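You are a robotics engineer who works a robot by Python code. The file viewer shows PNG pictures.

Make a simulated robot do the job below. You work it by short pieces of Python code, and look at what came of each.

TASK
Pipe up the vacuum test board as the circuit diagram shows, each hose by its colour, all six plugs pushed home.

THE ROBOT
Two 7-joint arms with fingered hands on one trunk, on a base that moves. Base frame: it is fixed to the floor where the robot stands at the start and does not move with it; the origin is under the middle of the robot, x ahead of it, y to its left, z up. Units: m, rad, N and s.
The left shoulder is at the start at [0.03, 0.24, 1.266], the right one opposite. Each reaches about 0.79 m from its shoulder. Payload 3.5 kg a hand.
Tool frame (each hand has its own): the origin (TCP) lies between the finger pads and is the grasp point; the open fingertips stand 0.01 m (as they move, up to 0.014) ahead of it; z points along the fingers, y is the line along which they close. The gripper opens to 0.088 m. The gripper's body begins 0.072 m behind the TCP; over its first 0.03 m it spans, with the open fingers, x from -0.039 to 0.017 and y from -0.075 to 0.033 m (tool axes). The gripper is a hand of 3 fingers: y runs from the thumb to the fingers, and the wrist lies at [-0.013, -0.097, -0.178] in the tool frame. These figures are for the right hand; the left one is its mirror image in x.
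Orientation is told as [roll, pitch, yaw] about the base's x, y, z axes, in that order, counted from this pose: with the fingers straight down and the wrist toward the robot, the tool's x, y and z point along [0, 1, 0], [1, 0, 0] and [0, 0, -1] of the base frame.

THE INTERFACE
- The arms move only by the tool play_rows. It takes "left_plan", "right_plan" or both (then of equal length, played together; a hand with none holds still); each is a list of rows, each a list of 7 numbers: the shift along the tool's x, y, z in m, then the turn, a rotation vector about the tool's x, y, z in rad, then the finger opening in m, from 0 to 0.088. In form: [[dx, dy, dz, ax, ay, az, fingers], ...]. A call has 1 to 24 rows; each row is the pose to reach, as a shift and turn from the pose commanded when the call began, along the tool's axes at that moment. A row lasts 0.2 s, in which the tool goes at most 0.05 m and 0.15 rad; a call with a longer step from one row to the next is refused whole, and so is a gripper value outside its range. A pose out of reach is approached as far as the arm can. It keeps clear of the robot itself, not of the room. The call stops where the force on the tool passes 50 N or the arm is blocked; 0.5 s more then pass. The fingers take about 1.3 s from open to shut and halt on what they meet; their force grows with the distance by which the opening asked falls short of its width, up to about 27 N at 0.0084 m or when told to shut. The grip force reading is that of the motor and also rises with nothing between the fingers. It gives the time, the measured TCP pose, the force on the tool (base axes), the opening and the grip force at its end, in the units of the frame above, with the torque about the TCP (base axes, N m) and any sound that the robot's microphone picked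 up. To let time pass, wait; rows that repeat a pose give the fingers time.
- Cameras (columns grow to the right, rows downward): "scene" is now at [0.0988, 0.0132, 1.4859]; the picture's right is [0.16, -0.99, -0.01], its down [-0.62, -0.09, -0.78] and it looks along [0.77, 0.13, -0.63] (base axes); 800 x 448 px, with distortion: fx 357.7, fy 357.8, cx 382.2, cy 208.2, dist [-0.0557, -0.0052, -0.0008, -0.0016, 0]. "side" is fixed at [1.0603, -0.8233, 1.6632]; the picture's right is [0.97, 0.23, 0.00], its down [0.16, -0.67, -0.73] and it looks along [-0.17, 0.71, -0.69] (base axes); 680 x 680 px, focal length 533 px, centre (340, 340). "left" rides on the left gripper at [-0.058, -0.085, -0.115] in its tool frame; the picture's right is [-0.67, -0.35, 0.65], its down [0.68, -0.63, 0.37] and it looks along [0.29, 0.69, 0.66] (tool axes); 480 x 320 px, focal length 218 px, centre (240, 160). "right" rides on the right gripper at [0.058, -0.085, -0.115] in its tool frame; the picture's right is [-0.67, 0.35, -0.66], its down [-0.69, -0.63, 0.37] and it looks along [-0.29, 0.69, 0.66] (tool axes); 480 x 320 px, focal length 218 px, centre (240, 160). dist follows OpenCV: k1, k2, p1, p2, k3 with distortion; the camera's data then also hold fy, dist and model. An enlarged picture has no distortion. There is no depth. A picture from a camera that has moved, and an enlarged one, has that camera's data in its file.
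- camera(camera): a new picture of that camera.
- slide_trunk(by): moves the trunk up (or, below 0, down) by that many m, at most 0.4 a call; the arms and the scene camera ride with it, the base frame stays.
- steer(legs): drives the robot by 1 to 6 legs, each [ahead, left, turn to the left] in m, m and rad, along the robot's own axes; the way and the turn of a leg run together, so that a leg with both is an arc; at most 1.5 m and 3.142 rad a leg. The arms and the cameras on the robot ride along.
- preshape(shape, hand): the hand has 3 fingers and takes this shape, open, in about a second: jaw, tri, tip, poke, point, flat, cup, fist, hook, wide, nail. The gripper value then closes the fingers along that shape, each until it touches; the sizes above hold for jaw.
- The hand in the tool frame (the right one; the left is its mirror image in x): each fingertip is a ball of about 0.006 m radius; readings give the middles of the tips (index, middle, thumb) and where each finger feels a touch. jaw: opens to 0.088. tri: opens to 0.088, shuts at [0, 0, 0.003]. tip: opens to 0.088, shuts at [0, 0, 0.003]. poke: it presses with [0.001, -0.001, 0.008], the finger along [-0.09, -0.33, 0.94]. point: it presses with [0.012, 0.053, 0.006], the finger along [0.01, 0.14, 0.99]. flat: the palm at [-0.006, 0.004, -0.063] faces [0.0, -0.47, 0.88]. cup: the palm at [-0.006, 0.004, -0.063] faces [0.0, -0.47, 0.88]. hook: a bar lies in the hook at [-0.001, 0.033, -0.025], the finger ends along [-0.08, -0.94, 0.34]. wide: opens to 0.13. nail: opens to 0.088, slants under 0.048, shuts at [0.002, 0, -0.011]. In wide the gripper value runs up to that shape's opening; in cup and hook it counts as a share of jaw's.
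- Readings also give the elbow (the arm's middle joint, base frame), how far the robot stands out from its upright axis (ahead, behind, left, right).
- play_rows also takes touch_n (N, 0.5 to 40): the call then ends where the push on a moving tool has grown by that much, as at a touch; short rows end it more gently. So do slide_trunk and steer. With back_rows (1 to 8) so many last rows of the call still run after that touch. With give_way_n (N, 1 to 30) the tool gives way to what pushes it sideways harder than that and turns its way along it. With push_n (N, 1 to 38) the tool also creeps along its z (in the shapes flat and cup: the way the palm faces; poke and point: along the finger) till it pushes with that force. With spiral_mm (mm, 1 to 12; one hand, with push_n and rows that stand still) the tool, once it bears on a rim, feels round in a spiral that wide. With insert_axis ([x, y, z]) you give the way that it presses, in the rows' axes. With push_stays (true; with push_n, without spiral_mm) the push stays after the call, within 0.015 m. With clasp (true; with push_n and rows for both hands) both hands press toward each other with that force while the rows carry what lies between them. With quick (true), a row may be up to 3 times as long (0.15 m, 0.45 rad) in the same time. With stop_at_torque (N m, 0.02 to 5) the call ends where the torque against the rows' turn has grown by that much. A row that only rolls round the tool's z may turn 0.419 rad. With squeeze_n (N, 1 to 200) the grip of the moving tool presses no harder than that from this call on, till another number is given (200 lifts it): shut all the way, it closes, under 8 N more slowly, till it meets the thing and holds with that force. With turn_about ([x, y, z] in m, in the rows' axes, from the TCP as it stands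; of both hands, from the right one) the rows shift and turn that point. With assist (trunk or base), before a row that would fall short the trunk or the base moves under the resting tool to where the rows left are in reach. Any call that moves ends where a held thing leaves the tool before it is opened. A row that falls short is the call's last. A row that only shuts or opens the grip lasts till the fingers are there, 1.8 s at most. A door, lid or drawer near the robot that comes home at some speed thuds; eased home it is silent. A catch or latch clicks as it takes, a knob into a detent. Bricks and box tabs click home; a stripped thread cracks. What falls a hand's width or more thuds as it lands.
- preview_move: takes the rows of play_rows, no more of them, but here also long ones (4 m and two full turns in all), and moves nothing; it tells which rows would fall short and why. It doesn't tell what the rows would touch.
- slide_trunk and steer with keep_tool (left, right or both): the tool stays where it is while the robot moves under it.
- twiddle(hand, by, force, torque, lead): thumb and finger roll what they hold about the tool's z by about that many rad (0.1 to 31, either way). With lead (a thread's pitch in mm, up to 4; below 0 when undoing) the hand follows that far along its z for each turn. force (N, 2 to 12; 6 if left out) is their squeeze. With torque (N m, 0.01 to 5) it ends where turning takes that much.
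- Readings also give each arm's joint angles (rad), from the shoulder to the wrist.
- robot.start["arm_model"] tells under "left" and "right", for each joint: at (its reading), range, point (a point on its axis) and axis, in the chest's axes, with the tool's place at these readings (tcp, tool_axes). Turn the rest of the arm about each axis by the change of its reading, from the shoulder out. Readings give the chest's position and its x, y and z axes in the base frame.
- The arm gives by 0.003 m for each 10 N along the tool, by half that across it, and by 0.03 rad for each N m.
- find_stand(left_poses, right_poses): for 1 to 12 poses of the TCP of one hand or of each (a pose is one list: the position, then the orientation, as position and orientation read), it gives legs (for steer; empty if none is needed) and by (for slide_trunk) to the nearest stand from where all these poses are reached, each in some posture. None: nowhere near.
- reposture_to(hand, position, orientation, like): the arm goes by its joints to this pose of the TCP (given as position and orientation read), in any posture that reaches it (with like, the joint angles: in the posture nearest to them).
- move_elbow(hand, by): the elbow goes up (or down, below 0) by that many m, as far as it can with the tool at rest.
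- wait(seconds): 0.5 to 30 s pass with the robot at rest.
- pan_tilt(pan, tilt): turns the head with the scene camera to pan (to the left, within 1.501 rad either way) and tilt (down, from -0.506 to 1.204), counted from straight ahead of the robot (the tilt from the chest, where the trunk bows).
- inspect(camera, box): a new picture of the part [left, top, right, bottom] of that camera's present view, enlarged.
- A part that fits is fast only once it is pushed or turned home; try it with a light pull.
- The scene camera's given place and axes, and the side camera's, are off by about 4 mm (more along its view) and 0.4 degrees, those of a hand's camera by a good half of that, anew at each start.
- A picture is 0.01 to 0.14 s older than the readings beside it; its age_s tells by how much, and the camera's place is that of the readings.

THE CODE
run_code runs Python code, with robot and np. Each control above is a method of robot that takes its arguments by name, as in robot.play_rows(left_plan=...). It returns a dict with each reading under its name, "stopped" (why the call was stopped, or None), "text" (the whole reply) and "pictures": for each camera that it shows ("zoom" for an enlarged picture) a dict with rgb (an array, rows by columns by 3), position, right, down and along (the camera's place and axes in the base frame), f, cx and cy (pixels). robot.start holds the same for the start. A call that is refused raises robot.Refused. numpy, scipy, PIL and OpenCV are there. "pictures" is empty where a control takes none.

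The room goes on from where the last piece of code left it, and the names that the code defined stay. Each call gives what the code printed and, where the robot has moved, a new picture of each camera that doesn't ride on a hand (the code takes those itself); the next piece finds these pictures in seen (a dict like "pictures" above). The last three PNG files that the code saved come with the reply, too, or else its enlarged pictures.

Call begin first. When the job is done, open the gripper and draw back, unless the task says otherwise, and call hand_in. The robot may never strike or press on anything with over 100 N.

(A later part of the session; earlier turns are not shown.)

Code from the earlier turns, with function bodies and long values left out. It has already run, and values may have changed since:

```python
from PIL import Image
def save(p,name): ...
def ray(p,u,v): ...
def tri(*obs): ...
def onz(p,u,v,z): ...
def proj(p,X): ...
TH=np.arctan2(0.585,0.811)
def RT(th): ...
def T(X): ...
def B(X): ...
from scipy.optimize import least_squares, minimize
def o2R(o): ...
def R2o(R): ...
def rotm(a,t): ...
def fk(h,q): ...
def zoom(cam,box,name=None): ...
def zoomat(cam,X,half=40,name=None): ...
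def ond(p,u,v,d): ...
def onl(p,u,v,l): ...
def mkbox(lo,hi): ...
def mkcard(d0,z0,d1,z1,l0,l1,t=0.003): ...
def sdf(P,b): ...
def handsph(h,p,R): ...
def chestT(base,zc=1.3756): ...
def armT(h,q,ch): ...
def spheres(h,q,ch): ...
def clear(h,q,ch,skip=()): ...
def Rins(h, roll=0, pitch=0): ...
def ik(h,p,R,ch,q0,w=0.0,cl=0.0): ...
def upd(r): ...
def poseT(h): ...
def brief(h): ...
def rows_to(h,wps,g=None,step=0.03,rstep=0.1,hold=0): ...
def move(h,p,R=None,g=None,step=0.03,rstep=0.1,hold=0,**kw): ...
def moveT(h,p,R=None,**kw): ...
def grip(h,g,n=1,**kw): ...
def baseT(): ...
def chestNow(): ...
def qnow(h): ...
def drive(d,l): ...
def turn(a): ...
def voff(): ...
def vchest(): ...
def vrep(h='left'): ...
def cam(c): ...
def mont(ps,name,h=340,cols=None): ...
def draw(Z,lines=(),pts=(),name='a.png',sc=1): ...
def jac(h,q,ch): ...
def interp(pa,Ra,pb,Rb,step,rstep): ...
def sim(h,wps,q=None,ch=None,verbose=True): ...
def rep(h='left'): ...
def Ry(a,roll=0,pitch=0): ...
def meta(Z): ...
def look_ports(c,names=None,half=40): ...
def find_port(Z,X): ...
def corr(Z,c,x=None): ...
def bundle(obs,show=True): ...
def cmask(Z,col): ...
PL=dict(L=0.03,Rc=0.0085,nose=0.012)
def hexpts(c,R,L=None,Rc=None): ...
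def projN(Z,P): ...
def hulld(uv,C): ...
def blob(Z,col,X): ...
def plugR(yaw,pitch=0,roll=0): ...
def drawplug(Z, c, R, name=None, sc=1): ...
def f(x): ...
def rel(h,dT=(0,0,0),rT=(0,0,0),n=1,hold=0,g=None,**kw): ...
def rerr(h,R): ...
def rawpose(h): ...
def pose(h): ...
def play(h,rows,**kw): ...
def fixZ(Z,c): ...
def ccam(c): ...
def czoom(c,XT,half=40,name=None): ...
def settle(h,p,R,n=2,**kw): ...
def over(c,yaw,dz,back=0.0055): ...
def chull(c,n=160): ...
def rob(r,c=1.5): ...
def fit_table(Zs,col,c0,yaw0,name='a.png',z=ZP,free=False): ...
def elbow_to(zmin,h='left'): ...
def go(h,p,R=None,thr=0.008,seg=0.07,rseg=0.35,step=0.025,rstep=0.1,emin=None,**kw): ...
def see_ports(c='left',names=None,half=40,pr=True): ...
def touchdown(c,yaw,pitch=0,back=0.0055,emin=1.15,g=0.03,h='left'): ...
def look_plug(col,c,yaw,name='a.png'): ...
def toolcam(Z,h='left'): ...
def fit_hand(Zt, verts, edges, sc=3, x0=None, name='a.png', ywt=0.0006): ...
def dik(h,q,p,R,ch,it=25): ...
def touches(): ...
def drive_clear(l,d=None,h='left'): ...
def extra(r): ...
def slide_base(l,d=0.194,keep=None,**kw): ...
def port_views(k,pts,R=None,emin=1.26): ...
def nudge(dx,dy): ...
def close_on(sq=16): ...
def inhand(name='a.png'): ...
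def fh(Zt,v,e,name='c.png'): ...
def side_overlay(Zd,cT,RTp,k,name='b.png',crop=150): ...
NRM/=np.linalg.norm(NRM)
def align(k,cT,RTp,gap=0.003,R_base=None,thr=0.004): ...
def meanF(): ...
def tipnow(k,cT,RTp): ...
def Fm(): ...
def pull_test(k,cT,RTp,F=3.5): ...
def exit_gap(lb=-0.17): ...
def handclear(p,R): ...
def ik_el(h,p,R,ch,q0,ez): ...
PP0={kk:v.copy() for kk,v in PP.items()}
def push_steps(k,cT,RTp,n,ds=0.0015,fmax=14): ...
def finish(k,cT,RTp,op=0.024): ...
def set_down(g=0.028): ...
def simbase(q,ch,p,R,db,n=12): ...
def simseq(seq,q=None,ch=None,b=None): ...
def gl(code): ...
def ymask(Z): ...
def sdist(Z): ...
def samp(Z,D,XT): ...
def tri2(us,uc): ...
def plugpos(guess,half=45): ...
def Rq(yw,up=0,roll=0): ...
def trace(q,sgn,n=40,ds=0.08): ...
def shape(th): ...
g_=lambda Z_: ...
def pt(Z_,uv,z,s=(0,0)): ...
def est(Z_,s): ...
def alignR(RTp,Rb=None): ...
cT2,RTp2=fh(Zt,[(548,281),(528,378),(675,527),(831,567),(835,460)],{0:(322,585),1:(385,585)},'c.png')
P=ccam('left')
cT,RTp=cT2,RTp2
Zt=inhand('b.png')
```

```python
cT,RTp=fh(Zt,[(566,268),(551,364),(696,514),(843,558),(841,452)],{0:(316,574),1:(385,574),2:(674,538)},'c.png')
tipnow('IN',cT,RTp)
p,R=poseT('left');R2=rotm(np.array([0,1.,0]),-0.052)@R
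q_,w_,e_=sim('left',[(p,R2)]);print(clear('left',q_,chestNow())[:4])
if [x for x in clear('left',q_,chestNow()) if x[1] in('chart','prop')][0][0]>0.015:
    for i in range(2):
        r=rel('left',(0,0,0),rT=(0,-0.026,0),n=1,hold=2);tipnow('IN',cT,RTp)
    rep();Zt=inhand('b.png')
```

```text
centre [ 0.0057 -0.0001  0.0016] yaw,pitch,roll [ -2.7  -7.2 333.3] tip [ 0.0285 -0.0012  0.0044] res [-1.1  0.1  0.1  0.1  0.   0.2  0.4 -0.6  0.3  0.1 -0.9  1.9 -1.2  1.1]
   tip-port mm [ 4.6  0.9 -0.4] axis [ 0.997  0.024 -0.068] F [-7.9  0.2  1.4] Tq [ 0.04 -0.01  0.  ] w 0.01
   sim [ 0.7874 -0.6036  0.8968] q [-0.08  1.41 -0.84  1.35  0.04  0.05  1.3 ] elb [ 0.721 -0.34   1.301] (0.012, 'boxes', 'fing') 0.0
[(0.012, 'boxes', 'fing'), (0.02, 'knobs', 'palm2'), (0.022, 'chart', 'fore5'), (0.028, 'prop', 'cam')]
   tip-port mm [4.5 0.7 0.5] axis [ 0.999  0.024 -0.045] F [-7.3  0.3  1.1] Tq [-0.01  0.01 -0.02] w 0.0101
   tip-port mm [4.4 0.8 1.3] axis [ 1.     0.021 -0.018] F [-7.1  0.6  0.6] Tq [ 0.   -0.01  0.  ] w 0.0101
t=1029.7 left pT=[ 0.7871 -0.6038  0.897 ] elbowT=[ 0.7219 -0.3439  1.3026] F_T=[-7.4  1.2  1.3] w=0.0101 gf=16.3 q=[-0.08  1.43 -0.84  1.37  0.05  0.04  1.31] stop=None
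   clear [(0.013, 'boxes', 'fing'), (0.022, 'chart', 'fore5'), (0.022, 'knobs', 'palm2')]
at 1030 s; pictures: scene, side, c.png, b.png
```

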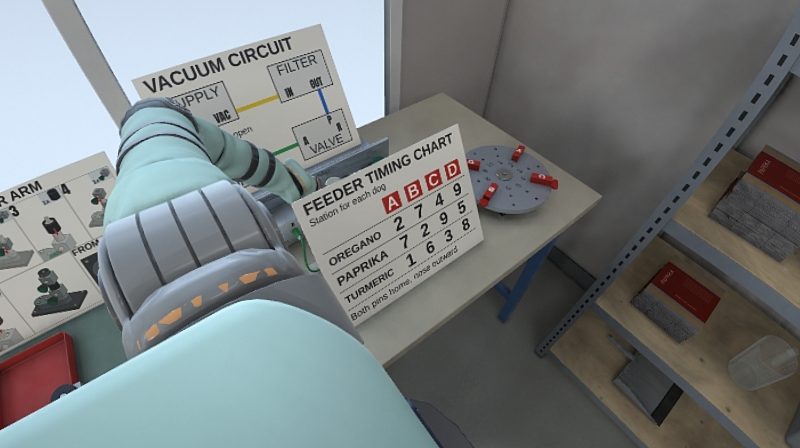

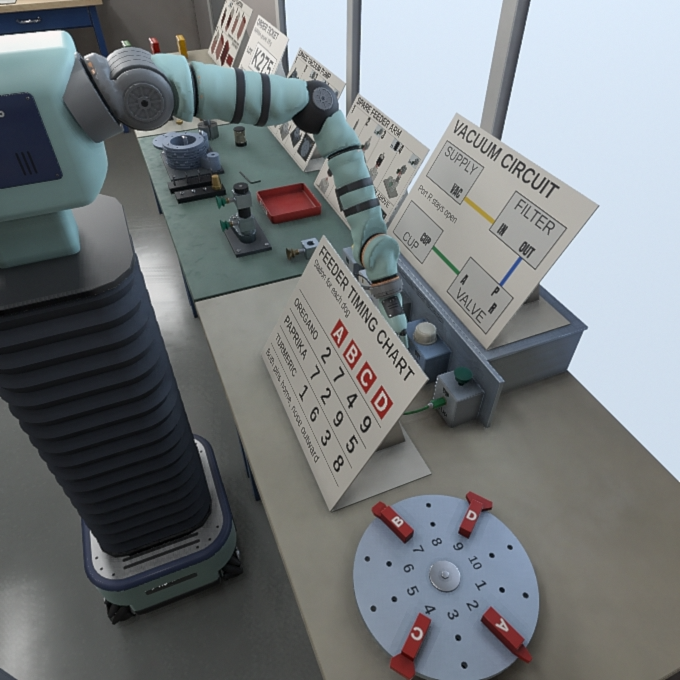

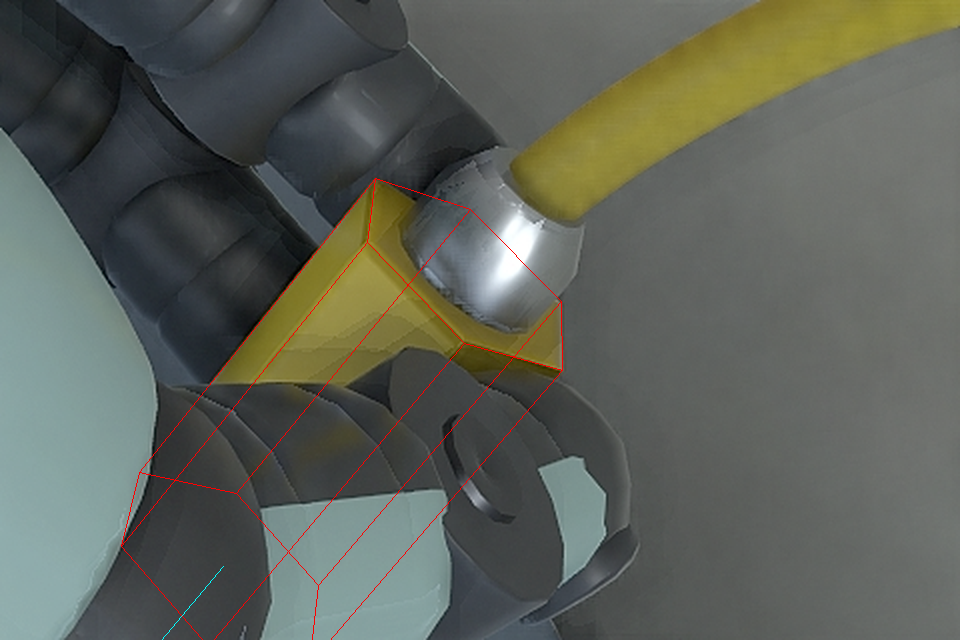

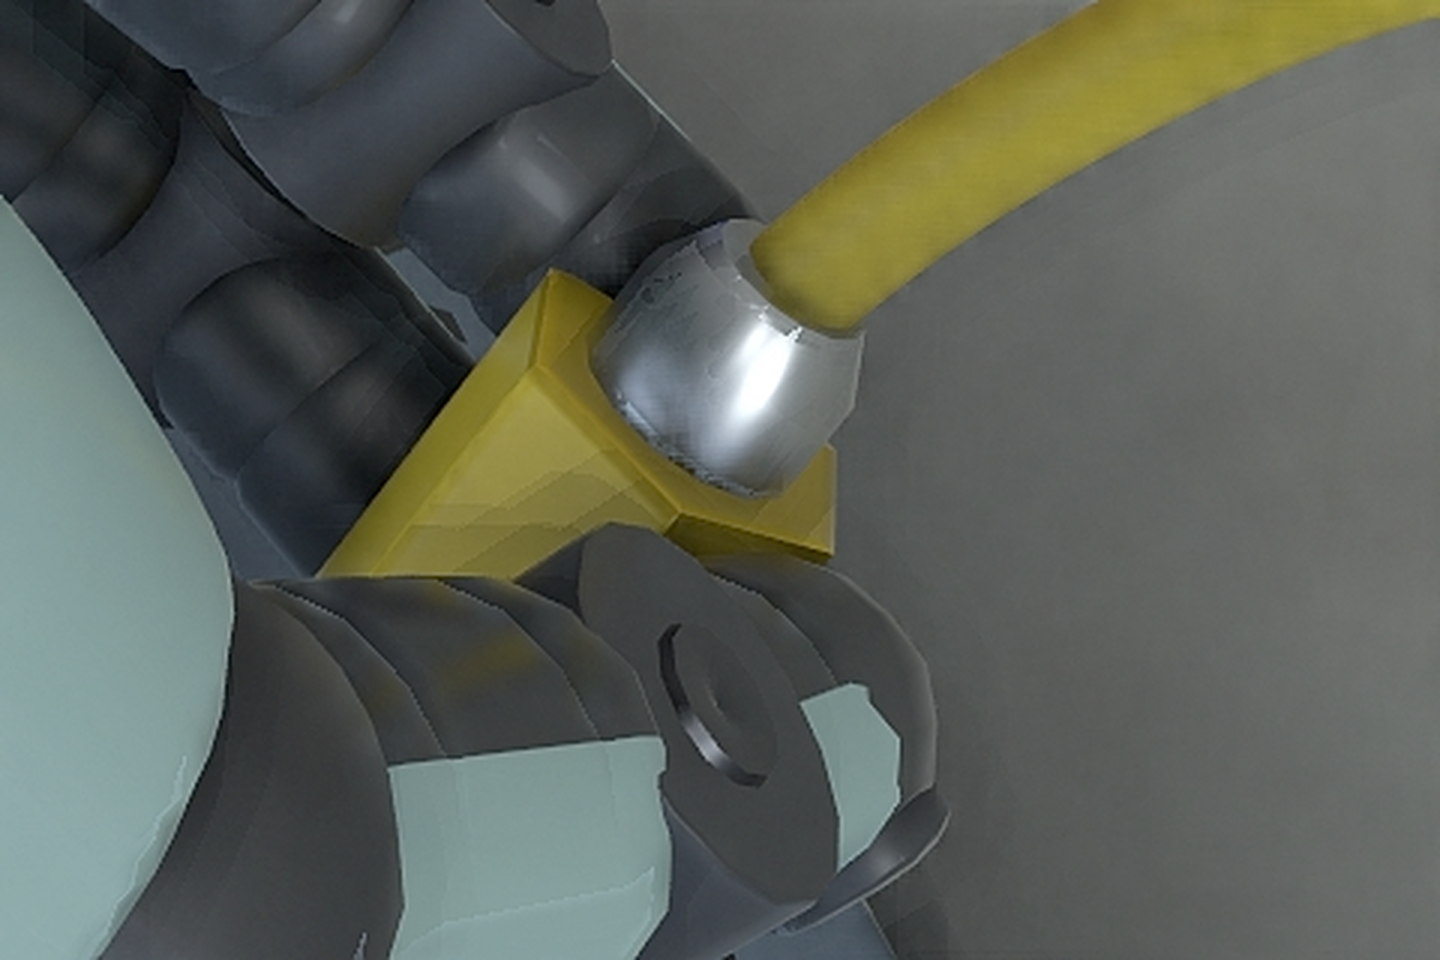

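```python
cT,RTp=fh(Zt,[(552,268),(535,366),(680,514),(833,555),(835,448)],{0:(316,575),1:(380,575),2:(664,533)},None)
tipnow('IN',cT,RTp)
grip('left',0,n=2,squeeze_n=22)
snap=False
for i in range(7):
    r=rel('left',NRM*0.0015+np.array([0,0.0001,-0.0003 if i<3 else 0]),n=1,hold=3);tipnow('IN',cT,RTp)
    snap='snap' in r['text'] or 'click' in r['text']
    if np.linalg.norm(Fm())>15 or r['stopped'] or snap: break
print(snap);rep();Zt=inhand('b.png')
```

```text
centre [0.0053 0.     0.0004] yaw,pitch,roll [ -3.2  -9.1 333.8] tip [ 0.028  -0.0012  0.004 ] res [-1.   0.3 -0.3  0.1  0.4  0.3  0.6 -0.7  0.2 -0.1 -1.2  2.5 -1.4  1.4]
   tip-port mm [4.  0.8 1.7] axis [ 0.998  0.03  -0.05 ] F [-7.1  0.6  0.6] Tq [ 0.   -0.01  0.  ] w 0.0101
   tip-port mm [5.1 1.1 1.4] axis [ 0.998  0.03  -0.05 ] F [-7.7  0.7  2.2] Tq [-0.03 -0.02  0.04] w 0.0059
   tip-port mm [6.  1.1 1.3] axis [ 0.998  0.03  -0.048] F [-9.8  1.3  2.8] Tq [ 0.03 -0.06  0.01] w 0.0059
   tip-port mm [7.2 1.  1. ] axis [ 0.998  0.03  -0.05 ] F [-11.6   1.    3.1] Tq [-0.01 -0.05 -0.02] w 0.0059
  > heard: snap
   tip-port mm [8.7 1.1 1.1] axis [ 0.998  0.03  -0.048] F [-10.3   0.5   2.8] Tq [-0.   -0.04  0.01] w 0.0059
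True
t=1034.5 left pT=[ 0.7918 -0.6035  0.8964] elbowT=[ 0.7214 -0.3443  1.3025] F_T=[-9.2  0.7  2.9] w=0.0059 gf=22.2 q=[-0.07  1.42 -0.85  1.34  0.04  0.07  1.3 ] stop=None
   clear [(0.008, 'boxes', 'fing'), (0.016, 'knobs', 'palm2'), (0.025, 'chart', 'fore5')]
at 1034 s; pictures: scene, side, b.png
```

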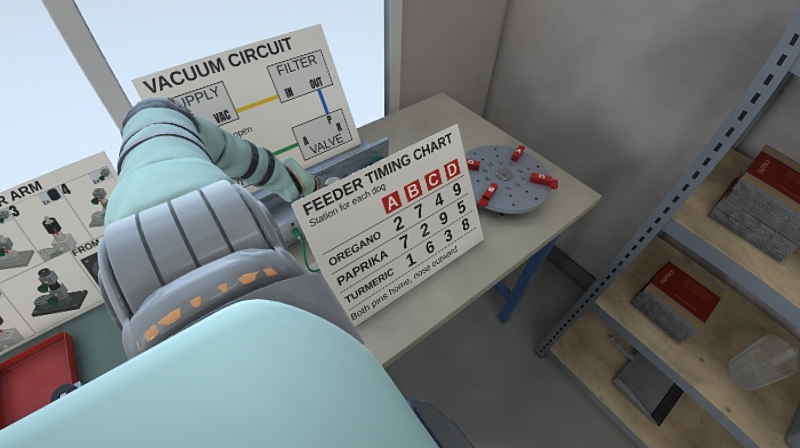

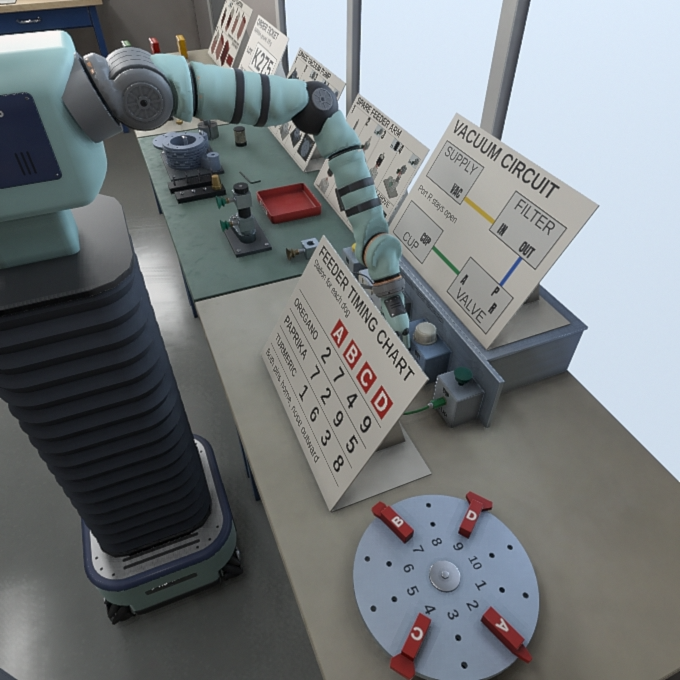

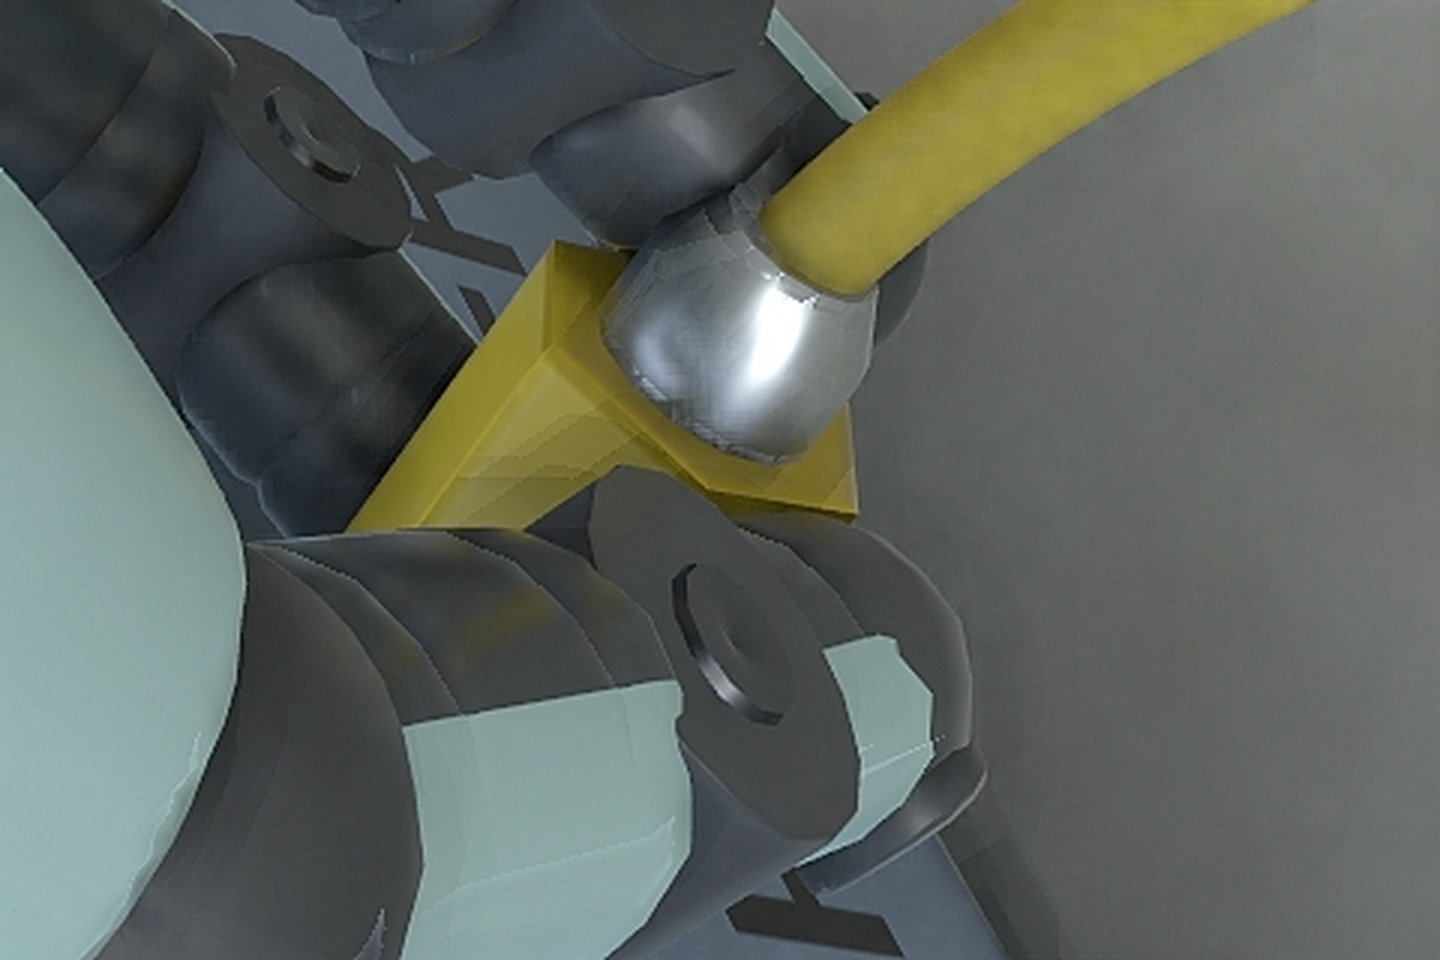

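```python
rel('left',(0,0,0.0012),hold=2);tipnow('IN',cT,RTp)
push_steps('IN',cT,RTp,3,ds=0.001,fmax=12.5)
rel('left',-NRM*0.004,n=2,hold=3);tipnow('IN',cT,RTp)
pull_test('IN',cT,RTp,F=2.0);rep()
```

```text
tip-port mm [8.8 1.  2.2] axis [ 0.998  0.03  -0.05 ] F [-9.   0.4  1.1] Tq [-0.01 -0.02  0.02] w 0.0058
   tip-port mm [9.8 1.  2. ] axis [ 0.998  0.032 -0.052] F [-10.4   0.5   1.6] Tq [-0.02 -0.03 -0.02] w 0.0058
   tip-port mm [10.6  1.   2. ] axis [ 0.998  0.032 -0.052] F [-11.3   0.4   1.2] Tq [-0.01 -0.04 -0.02] w 0.0058
   tip-port mm [11.3  0.9  2.2] axis [ 0.998  0.032 -0.052] F [-12.9   0.7   0.6] Tq [ 0.   -0.01 -0.01] w 0.0058
   tip-port mm [7.5 0.8 2.5] axis [ 0.998  0.031 -0.047] F [-6.6  0.3  1.5] Tq [-0.   -0.11  0.01] w 0.0059
   tip-port mm [6.4 1.1 2. ] axis [ 0.998  0.034 -0.047] F [-3.6  0.6  2.8] Tq [ 0.03 -0.05  0.  ] w 0.0058
   tip-port mm [5.3 0.9 1.7] axis [ 0.998  0.034 -0.045] F [-1.7  0.4  2.8] Tq [ 0.01 -0.07  0.01] w 0.0056
   tip-port mm [2.9 0.9 1.4] axis [ 0.998  0.03  -0.051] F [-5.1 -0.  -1.2] Tq [-0.02 -0.01 -0.03] w 0.0048
   tip-port mm [1.6 1.  1.3] axis [ 0.998  0.03  -0.049] F [-2.7 -0.7 -1.4] Tq [ 0.07 -0.01 -0.04] w 0.0048
   tip-port mm [0.5 0.8 1.3] axis [ 0.998  0.031 -0.049] F [ 0.  -0.2 -0.6] Tq [ 0.   -0.01 -0.02] w 0.0019
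   tip-port mm [-1.2  1.1  0.3] axis [ 0.998  0.033 -0.05 ] F [ 0.5  2.4 -4.2] Tq [ 0.03 -0.05  0.03] w 0.0018
   tip-port mm [-2.5  1.2 -0.2] axis [ 0.998  0.033 -0.05 ] F [ 3.4  1.7 -4.3] Tq [0.06 0.02 0.  ] w 0.0021
   tip-port mm [ 0.2  1.2 -0.4] axis [ 0.998  0.033 -0.047] F [-0.9  1.9 -4.7] Tq [0.01 0.01 0.  ] w 0.0021
t=1055.2 left pT=[ 0.7833 -0.6035  0.8948] elbowT=[ 0.7235 -0.3451  1.3039] F_T=[-0.4  0.8 -3.6] w=0.0021 gf=22.2 q=[-0.09  1.42 -0.83  1.39  0.06  0.02  1.3 ] stop=None
   clear [(0.017, 'boxes', 'fing'), (0.02, 'chart', 'fore5'), (0.023, 'knobs', 'palm')]
at 1055 s; pictures: scene, side
```

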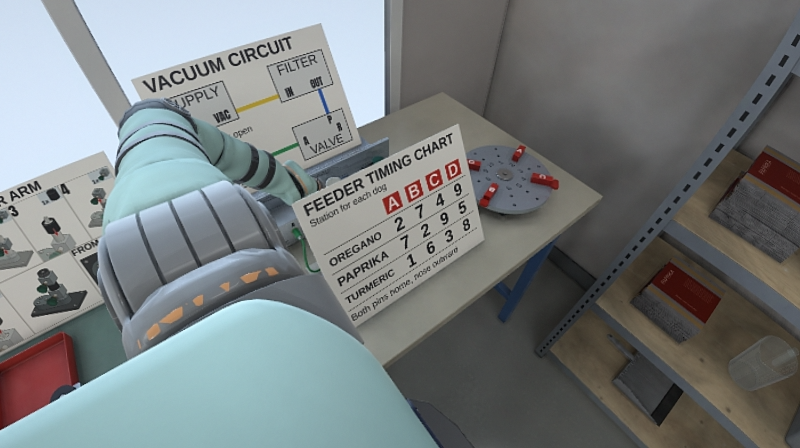

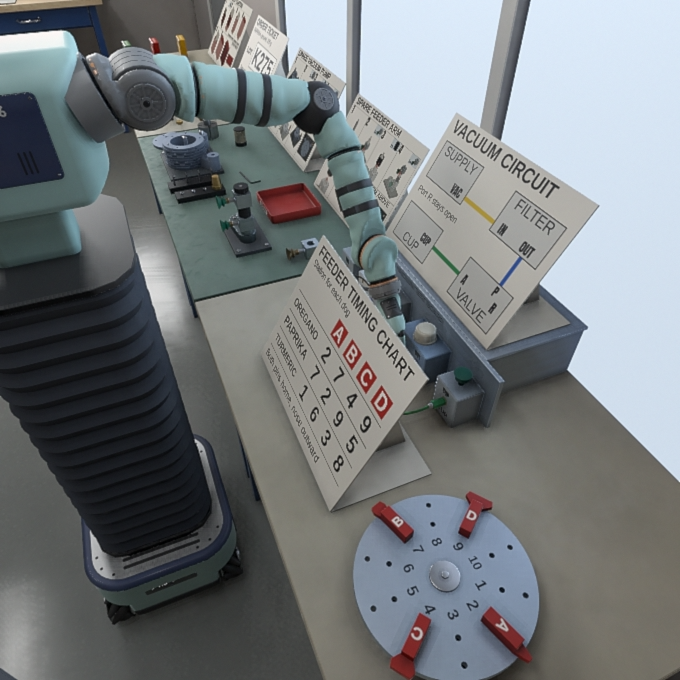

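```python
Zt=inhand('c.png')
grip('left',0.026,n=2,squeeze_n=16);print(Fm())
p,R=poseT('left');ok=go('left',p+[0.0,0,0.035],Rq(0,3),thr=0.008,step=0.008)
ok=ok and go('left',PP0['IN']+[-0.032,-0.035,0.05],Ry(-8),emin=1.3,step=0.012)
Z=czoom('left',PP0['IN']+[-0.01,0,0],60,'a.png')
P=ccam('left');Image.fromarray(P['rgb']).resize((960,640)).save('b.png')
```

```text
[-0.0121  0.6499 -0.9   ]
t=1058.5 left pT=[ 0.7834 -0.6036  0.93  ] elbowT=[ 0.7294 -0.3404  1.3395] F_T=[-1.5  0.1  0.3] w=0.0276 gf=0.2 q=[-0.12  1.54 -0.81  1.47  0.11  0.07  1.34] stop=None
   clear [(0.023, 'knobs', 'fing'), (0.029, 'chart', 'cam'), (0.03, 'boxes', 'fing')]
t=1059.8 left pT=[ 0.7792 -0.6374  0.9449] elbowT=[ 0.7262 -0.3775  1.3451] F_T=[-0.4 -0.3  0.1] w=0.0276 gf=0.2 q=[ 0.2   1.56 -1.13  1.36 -0.04  0.29  1.41] stop=None
   clear [(0.032, 'chart', 'cam'), (0.034, 'knobs', 'fing'), (0.046, 'boxes', 'fing')]
at 1060 s; pictures: scene, side, c.png, a.png, b.png
```

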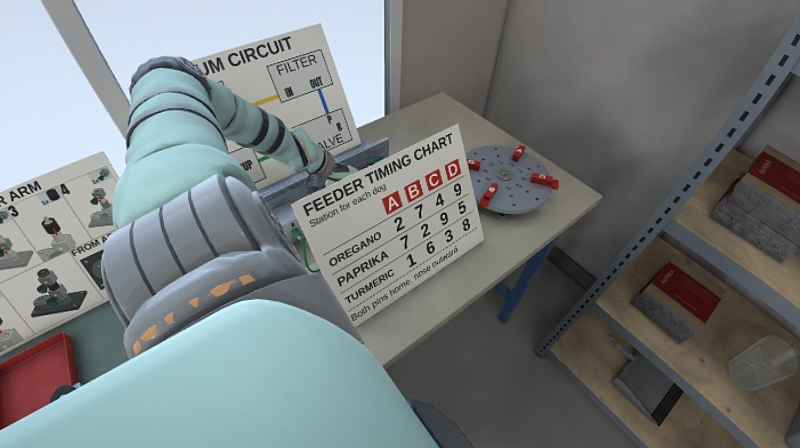

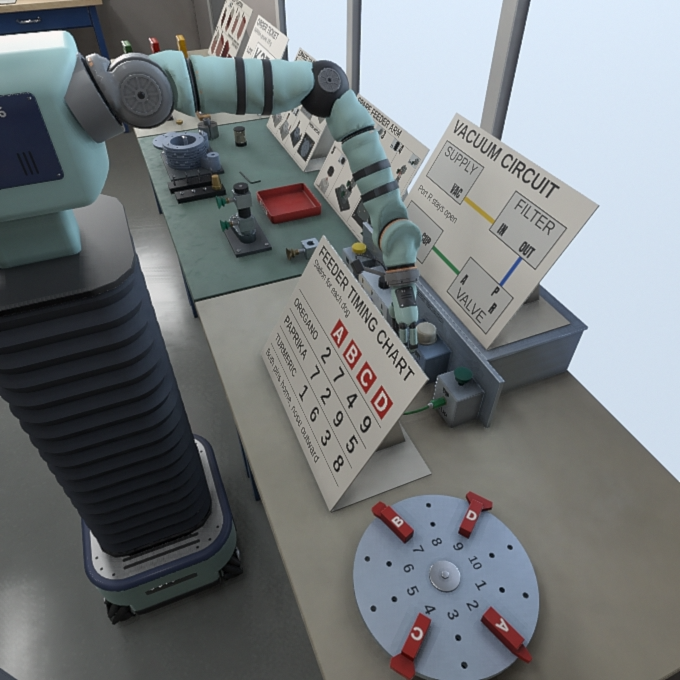

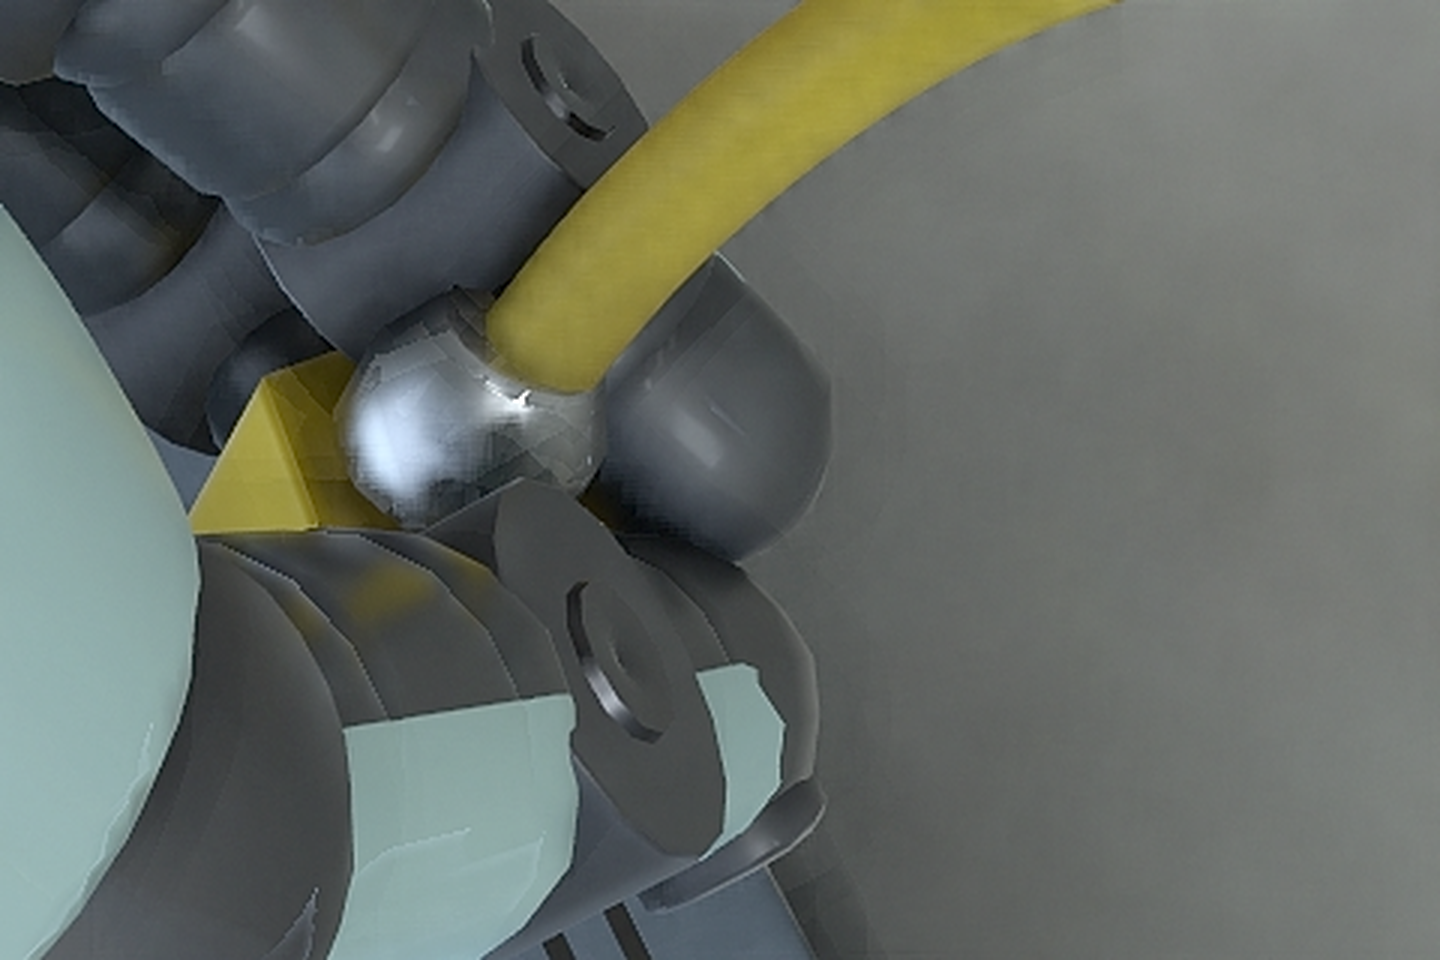

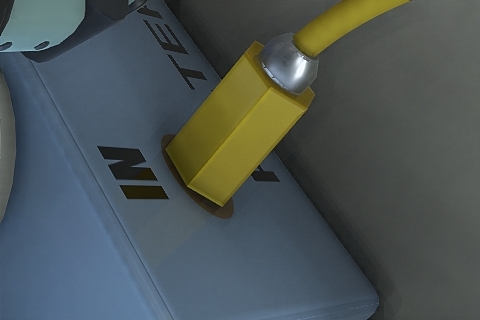

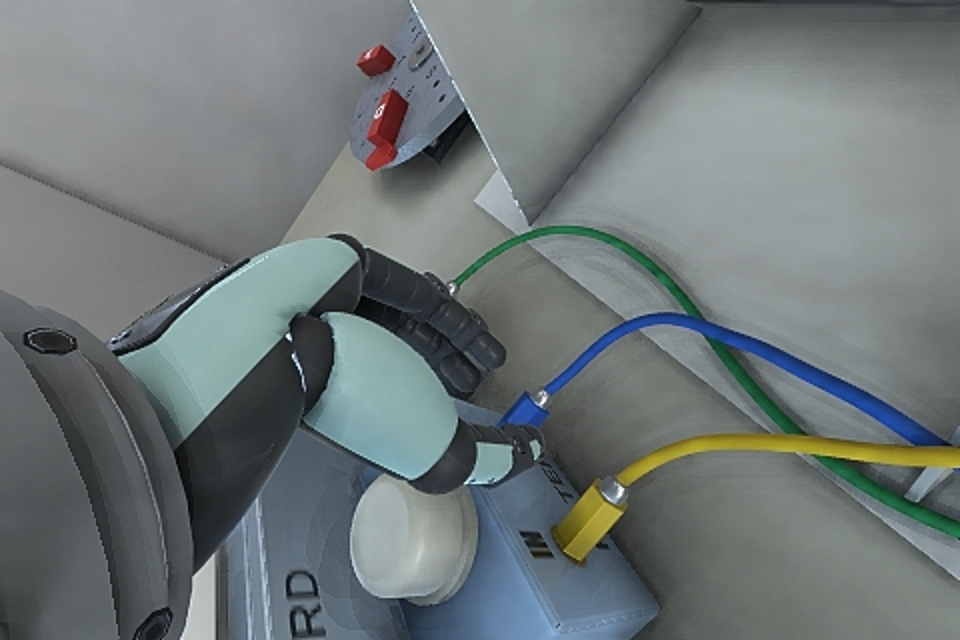

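```python
Za=czoom('left',PP0['IN']+[-0.012,0,0],40)
Image.fromarray(Za['rgb']).resize((1440,960),Image.LANCZOS).save('a.png')
print(PL)
```

```text
{'L': 0.026, 'Rc': 0.008, 'nose': 0.01}
at 1060 s; pictures: a.png
```

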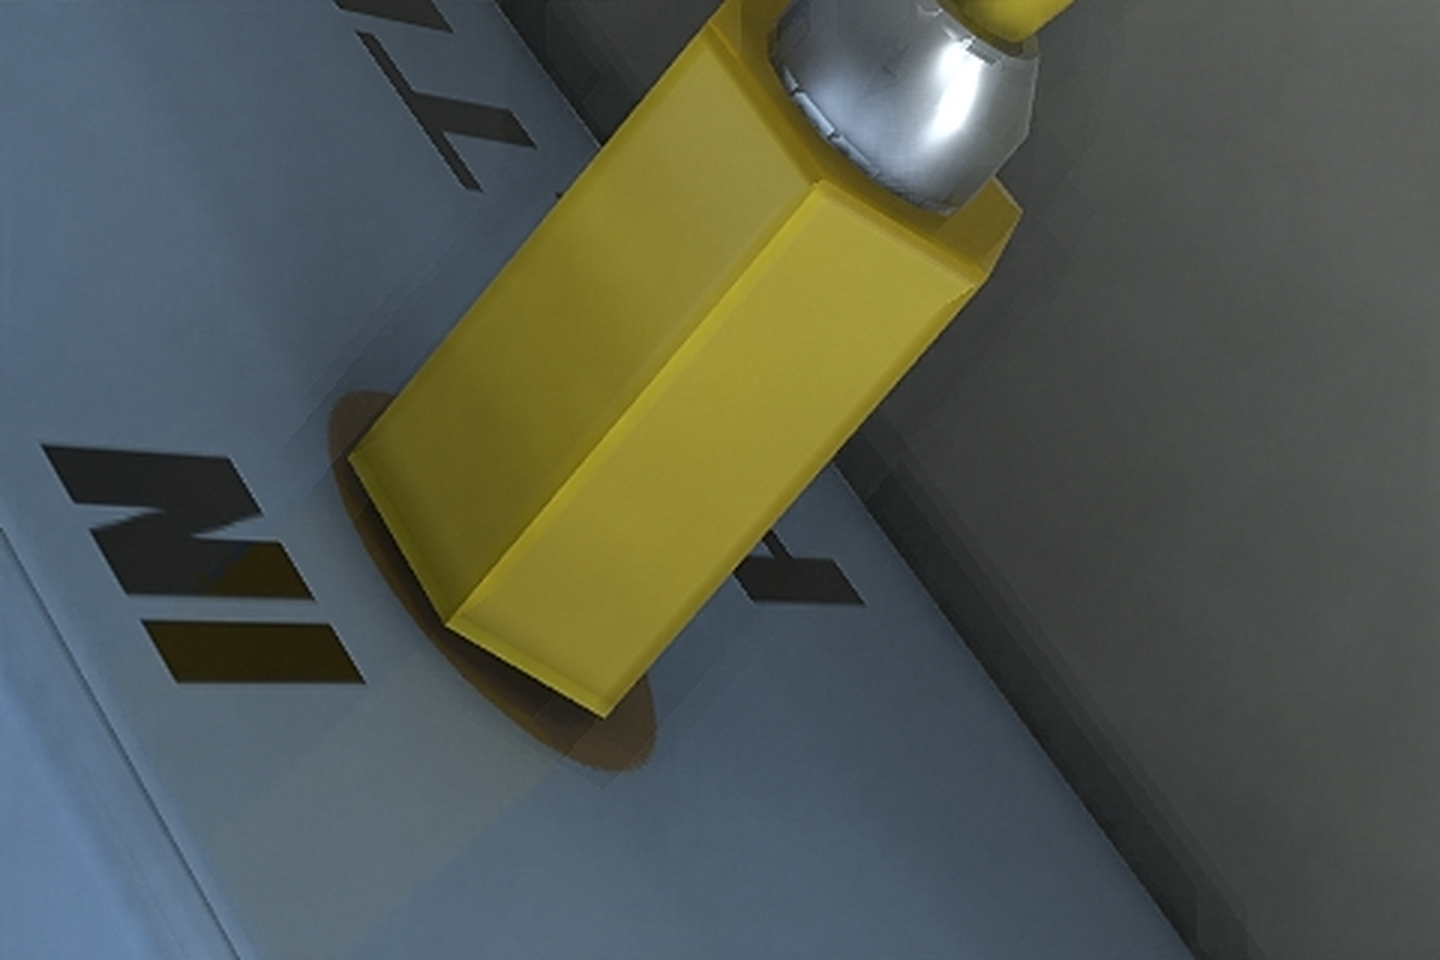

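```python
def seat(Z_,k,ring,fr,re,sc=3):
    def mk(x): 
        R=plugR(x[4],x[5],x[6]);c0=np.array(x[:3]);front=c0-NRM*x[3]+np.array([0,x[7],x[8]]);return c0,front-R[:,0]*0.013,R
    a=np.linspace(0,2*np.pi,720);e1=np.cross([0,0,1.],NRM);e1/=np.linalg.norm(e1);e2=np.array([0,0,1.])
    def f(x,sg):
        c0,cc,R=mk(x);uv=projN(Z_,hexpts(B(cc),RT(TH)@R));out=[]
        for i,p_ in fr.items(): out+=list(uv[(sg*i)%6]-np.array(p_)/sc)
        for i,p_ in re.items(): out+=list(uv[6+(sg*i)%6]-np.array(p_)/sc)
        C=projN(Z_,np.array([B(c0)+RT(TH)@(x[9]*(np.cos(t)*e1+np.sin(t)*e2)) for t in a[::4]]));C=np.r_[C,C[:1]]
        for p_ in ring:
            p_=np.array(p_)/sc;d_=np.diff(C,axis=0);t=np.clip(((p_-C[:-1])*d_).sum(1)/(d_**2).sum(1),0,1);out.append(np.linalg.norm(C[:-1]+d_*t[:,None]-p_,axis=1).min())
        out+=[x[7]/0.0003,x[8]/0.0003,(x[9]-0.009)/0.0002];return np.array(out)
    best=min([least_squares(f,[*PP0[k],0,0,0,r0,0,0,0.009],x_scale=[.001]*4+[.05]*3+[.001]*3,args=(-1,)) for r0 in np.arange(6)*np.pi/3+0.2],key=lambda s:s.cost)
    x=best.x;print(k,'ring',(x[:3]-PP0[k]).round(4),'gap mm',round(x[3]*1000,2),'yaw,pitch',np.degrees(x[4:6]).round(1),'lat',(x[7:9]*1000).round(2),'r',x[9].round(4),'rms',np.sqrt((best.fun**2).mean()).round(2))
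seat(Za,'IN',[(329,425),(345,394),(380,392),(350,510),(420,625),(500,708),(570,757),(620,771),(655,745),(650,685)],{1:(347,458),2:(445,627),3:(607,718)},{1:(712,25),2:(820,180),3:(985,283),4:(1023,210)})
ok=go('left',PP0['OUT']+[-0.032,-0.035,0.05],Ry(-8),emin=1.3,step=0.012,thr=0.015)
Zb=czoom('left',PP0['OUT']+[-0.013,0,0],44);Image.fromarray(Zb['rgb']).resize((1440,960),Image.LANCZOS).save('a.png')
P=ccam('left');Image.fromarray(P['rgb']).resize((960,640)).save('b.png')
```

```text
IN ring [-0.0007 -0.0016  0.0021] gap mm 1.14 yaw,pitch [1.5 6.7] lat [-0.35  0.12] r 0.009 rms 0.62
t=1061.8 left pT=[ 0.7794 -0.6921  0.9448] elbowT=[ 0.7158 -0.4178  1.3319] F_T=[ 1.   0.6 -0.5] w=0.0276 gf=0.1 q=[ 0.48  1.47 -1.35  1.21 -0.18  0.34  1.57] stop=None
   clear [(0.033, 'chart', 'cam'), (0.035, 'knobs', 'fing'), (0.046, 'prop', 'cam')]
at 1062 s; pictures: scene, side, a.png, b.png
```

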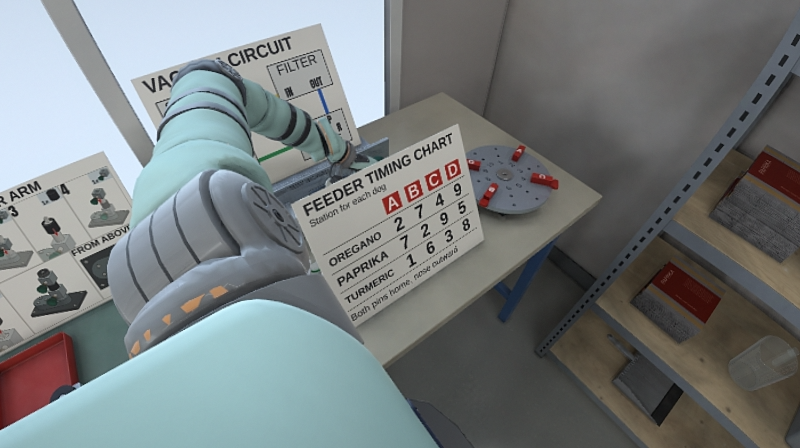

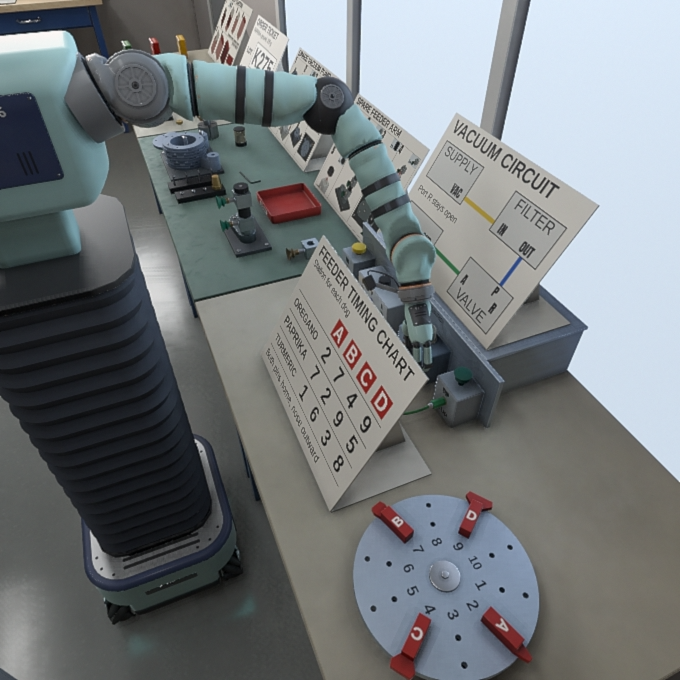

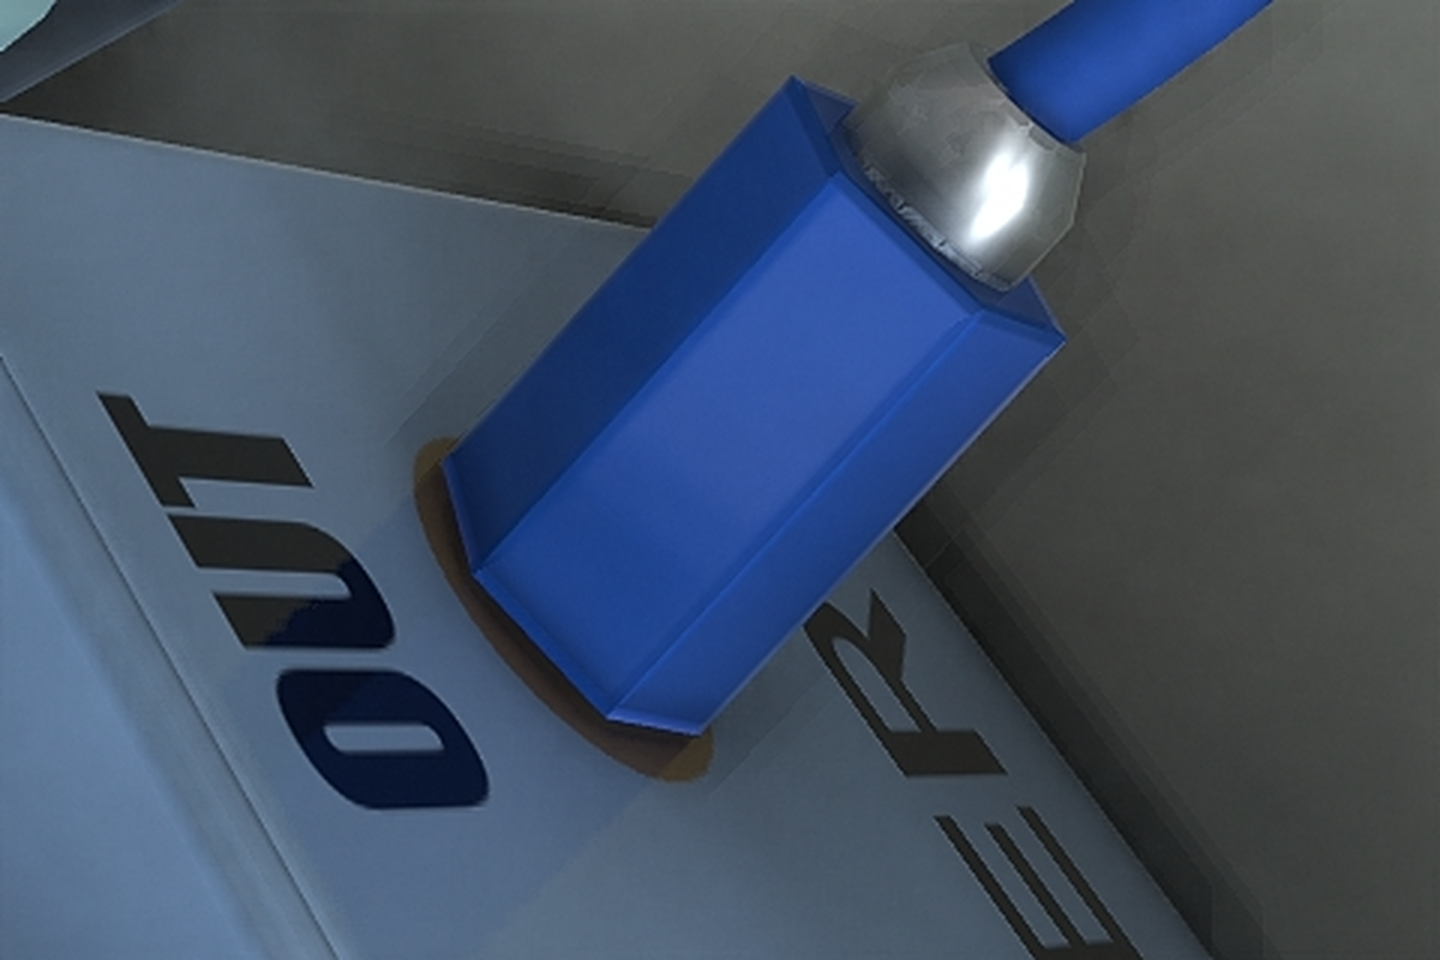

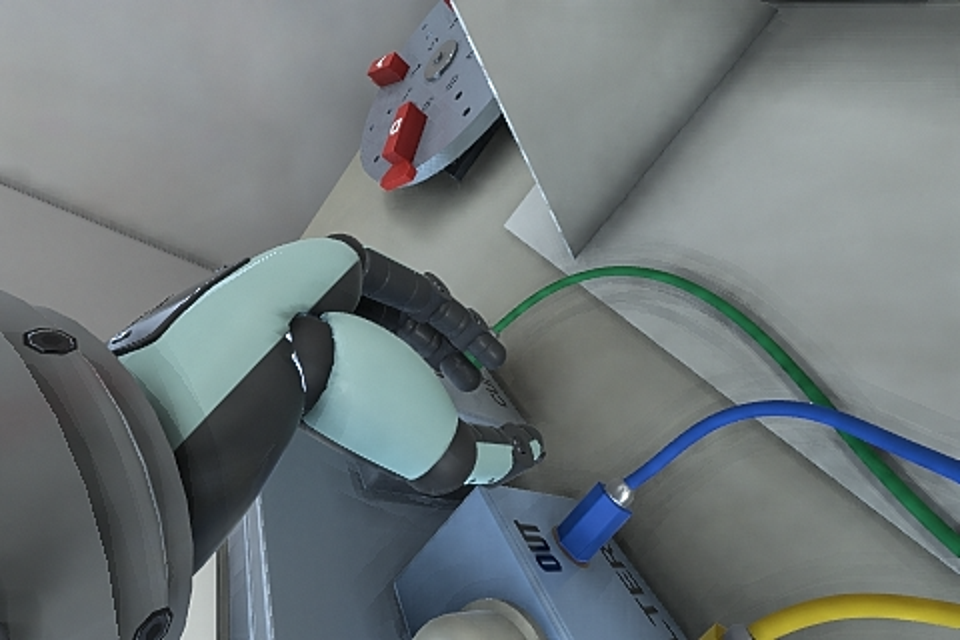

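```python
seat(Zb,'OUT',[(414,480),(422,447),(448,437),(430,545),(480,625),(550,710),(620,766),(680,782),(712,765),(711,730)],{0:(440,462),1:(476,575),2:(608,719),3:(699,736)},{0:(793,74),1:(838,170),2:(980,310),3:(1066,339)})
```

```text
OUT ring [-0.0021  0.0012  0.0014] gap mm 0.46 yaw,pitch [ 2.3 -1.9] lat [-0.03 -0.  ] r 0.0091 rms 0.52
at 1062 s; pictures: none, as the robot has not moved
```

```python
pg=np.array([0.7908,-0.6037,0.8988])
ok=go('left',(0.783,-0.6037,0.94),Ry(0),emin=1.3,step=0.012,thr=0.012)
grip('left',0.026)
ok=ok and go('left',pg+[-0.001,0,0.018],Ry(0),emin=1.29,step=0.008,thr=0.004)
if ok:
    r=moveT('left',pg,Ry(0),step=0.002,touch_n=2);rep()
Zt=inhand('b.png')
```

```text
t=1064.9 left pT=[ 0.7833 -0.6037  0.94  ] elbowT=[ 0.73   -0.3469  1.3492] F_T=[ 0.3 -0.4 -1.1] w=0.0276 gf=0.0 q=[-0.09  1.58 -0.87  1.46  0.13  0.14  1.37] stop=None
   clear [(0.024, 'knobs', 'fing'), (0.026, 'chart', 'cam'), (0.038, 'boxes', 'fing')]
t=1066.3 left pT=[ 0.79   -0.6038  0.9166] elbowT=[ 0.7281 -0.3523  1.3217] F_T=[-0.6  0.4  0.9] w=0.0276 gf=0.0 q=[-0.03  1.5  -0.92  1.35  0.09  0.19  1.34] stop=None
   clear [(0.014, 'boxes', 'fing'), (0.015, 'knobs', 'fing'), (0.044, 'chart', 'cam')]
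t=1068.5 left pT=[ 0.7909 -0.6037  0.8987] elbowT=[ 0.7238 -0.3517  1.3058] F_T=[-0.3  0.7  0.3] w=0.0276 gf=0.0 q=[-0.03  1.44 -0.91  1.29  0.07  0.21  1.31] stop=None
   clear [(0.005, 'boxes', 'fing'), (0.012, 'knobs', 'palm2'), (0.037, 'board', 'flange')]
at 1069 s; pictures: scene, side, b.png
```

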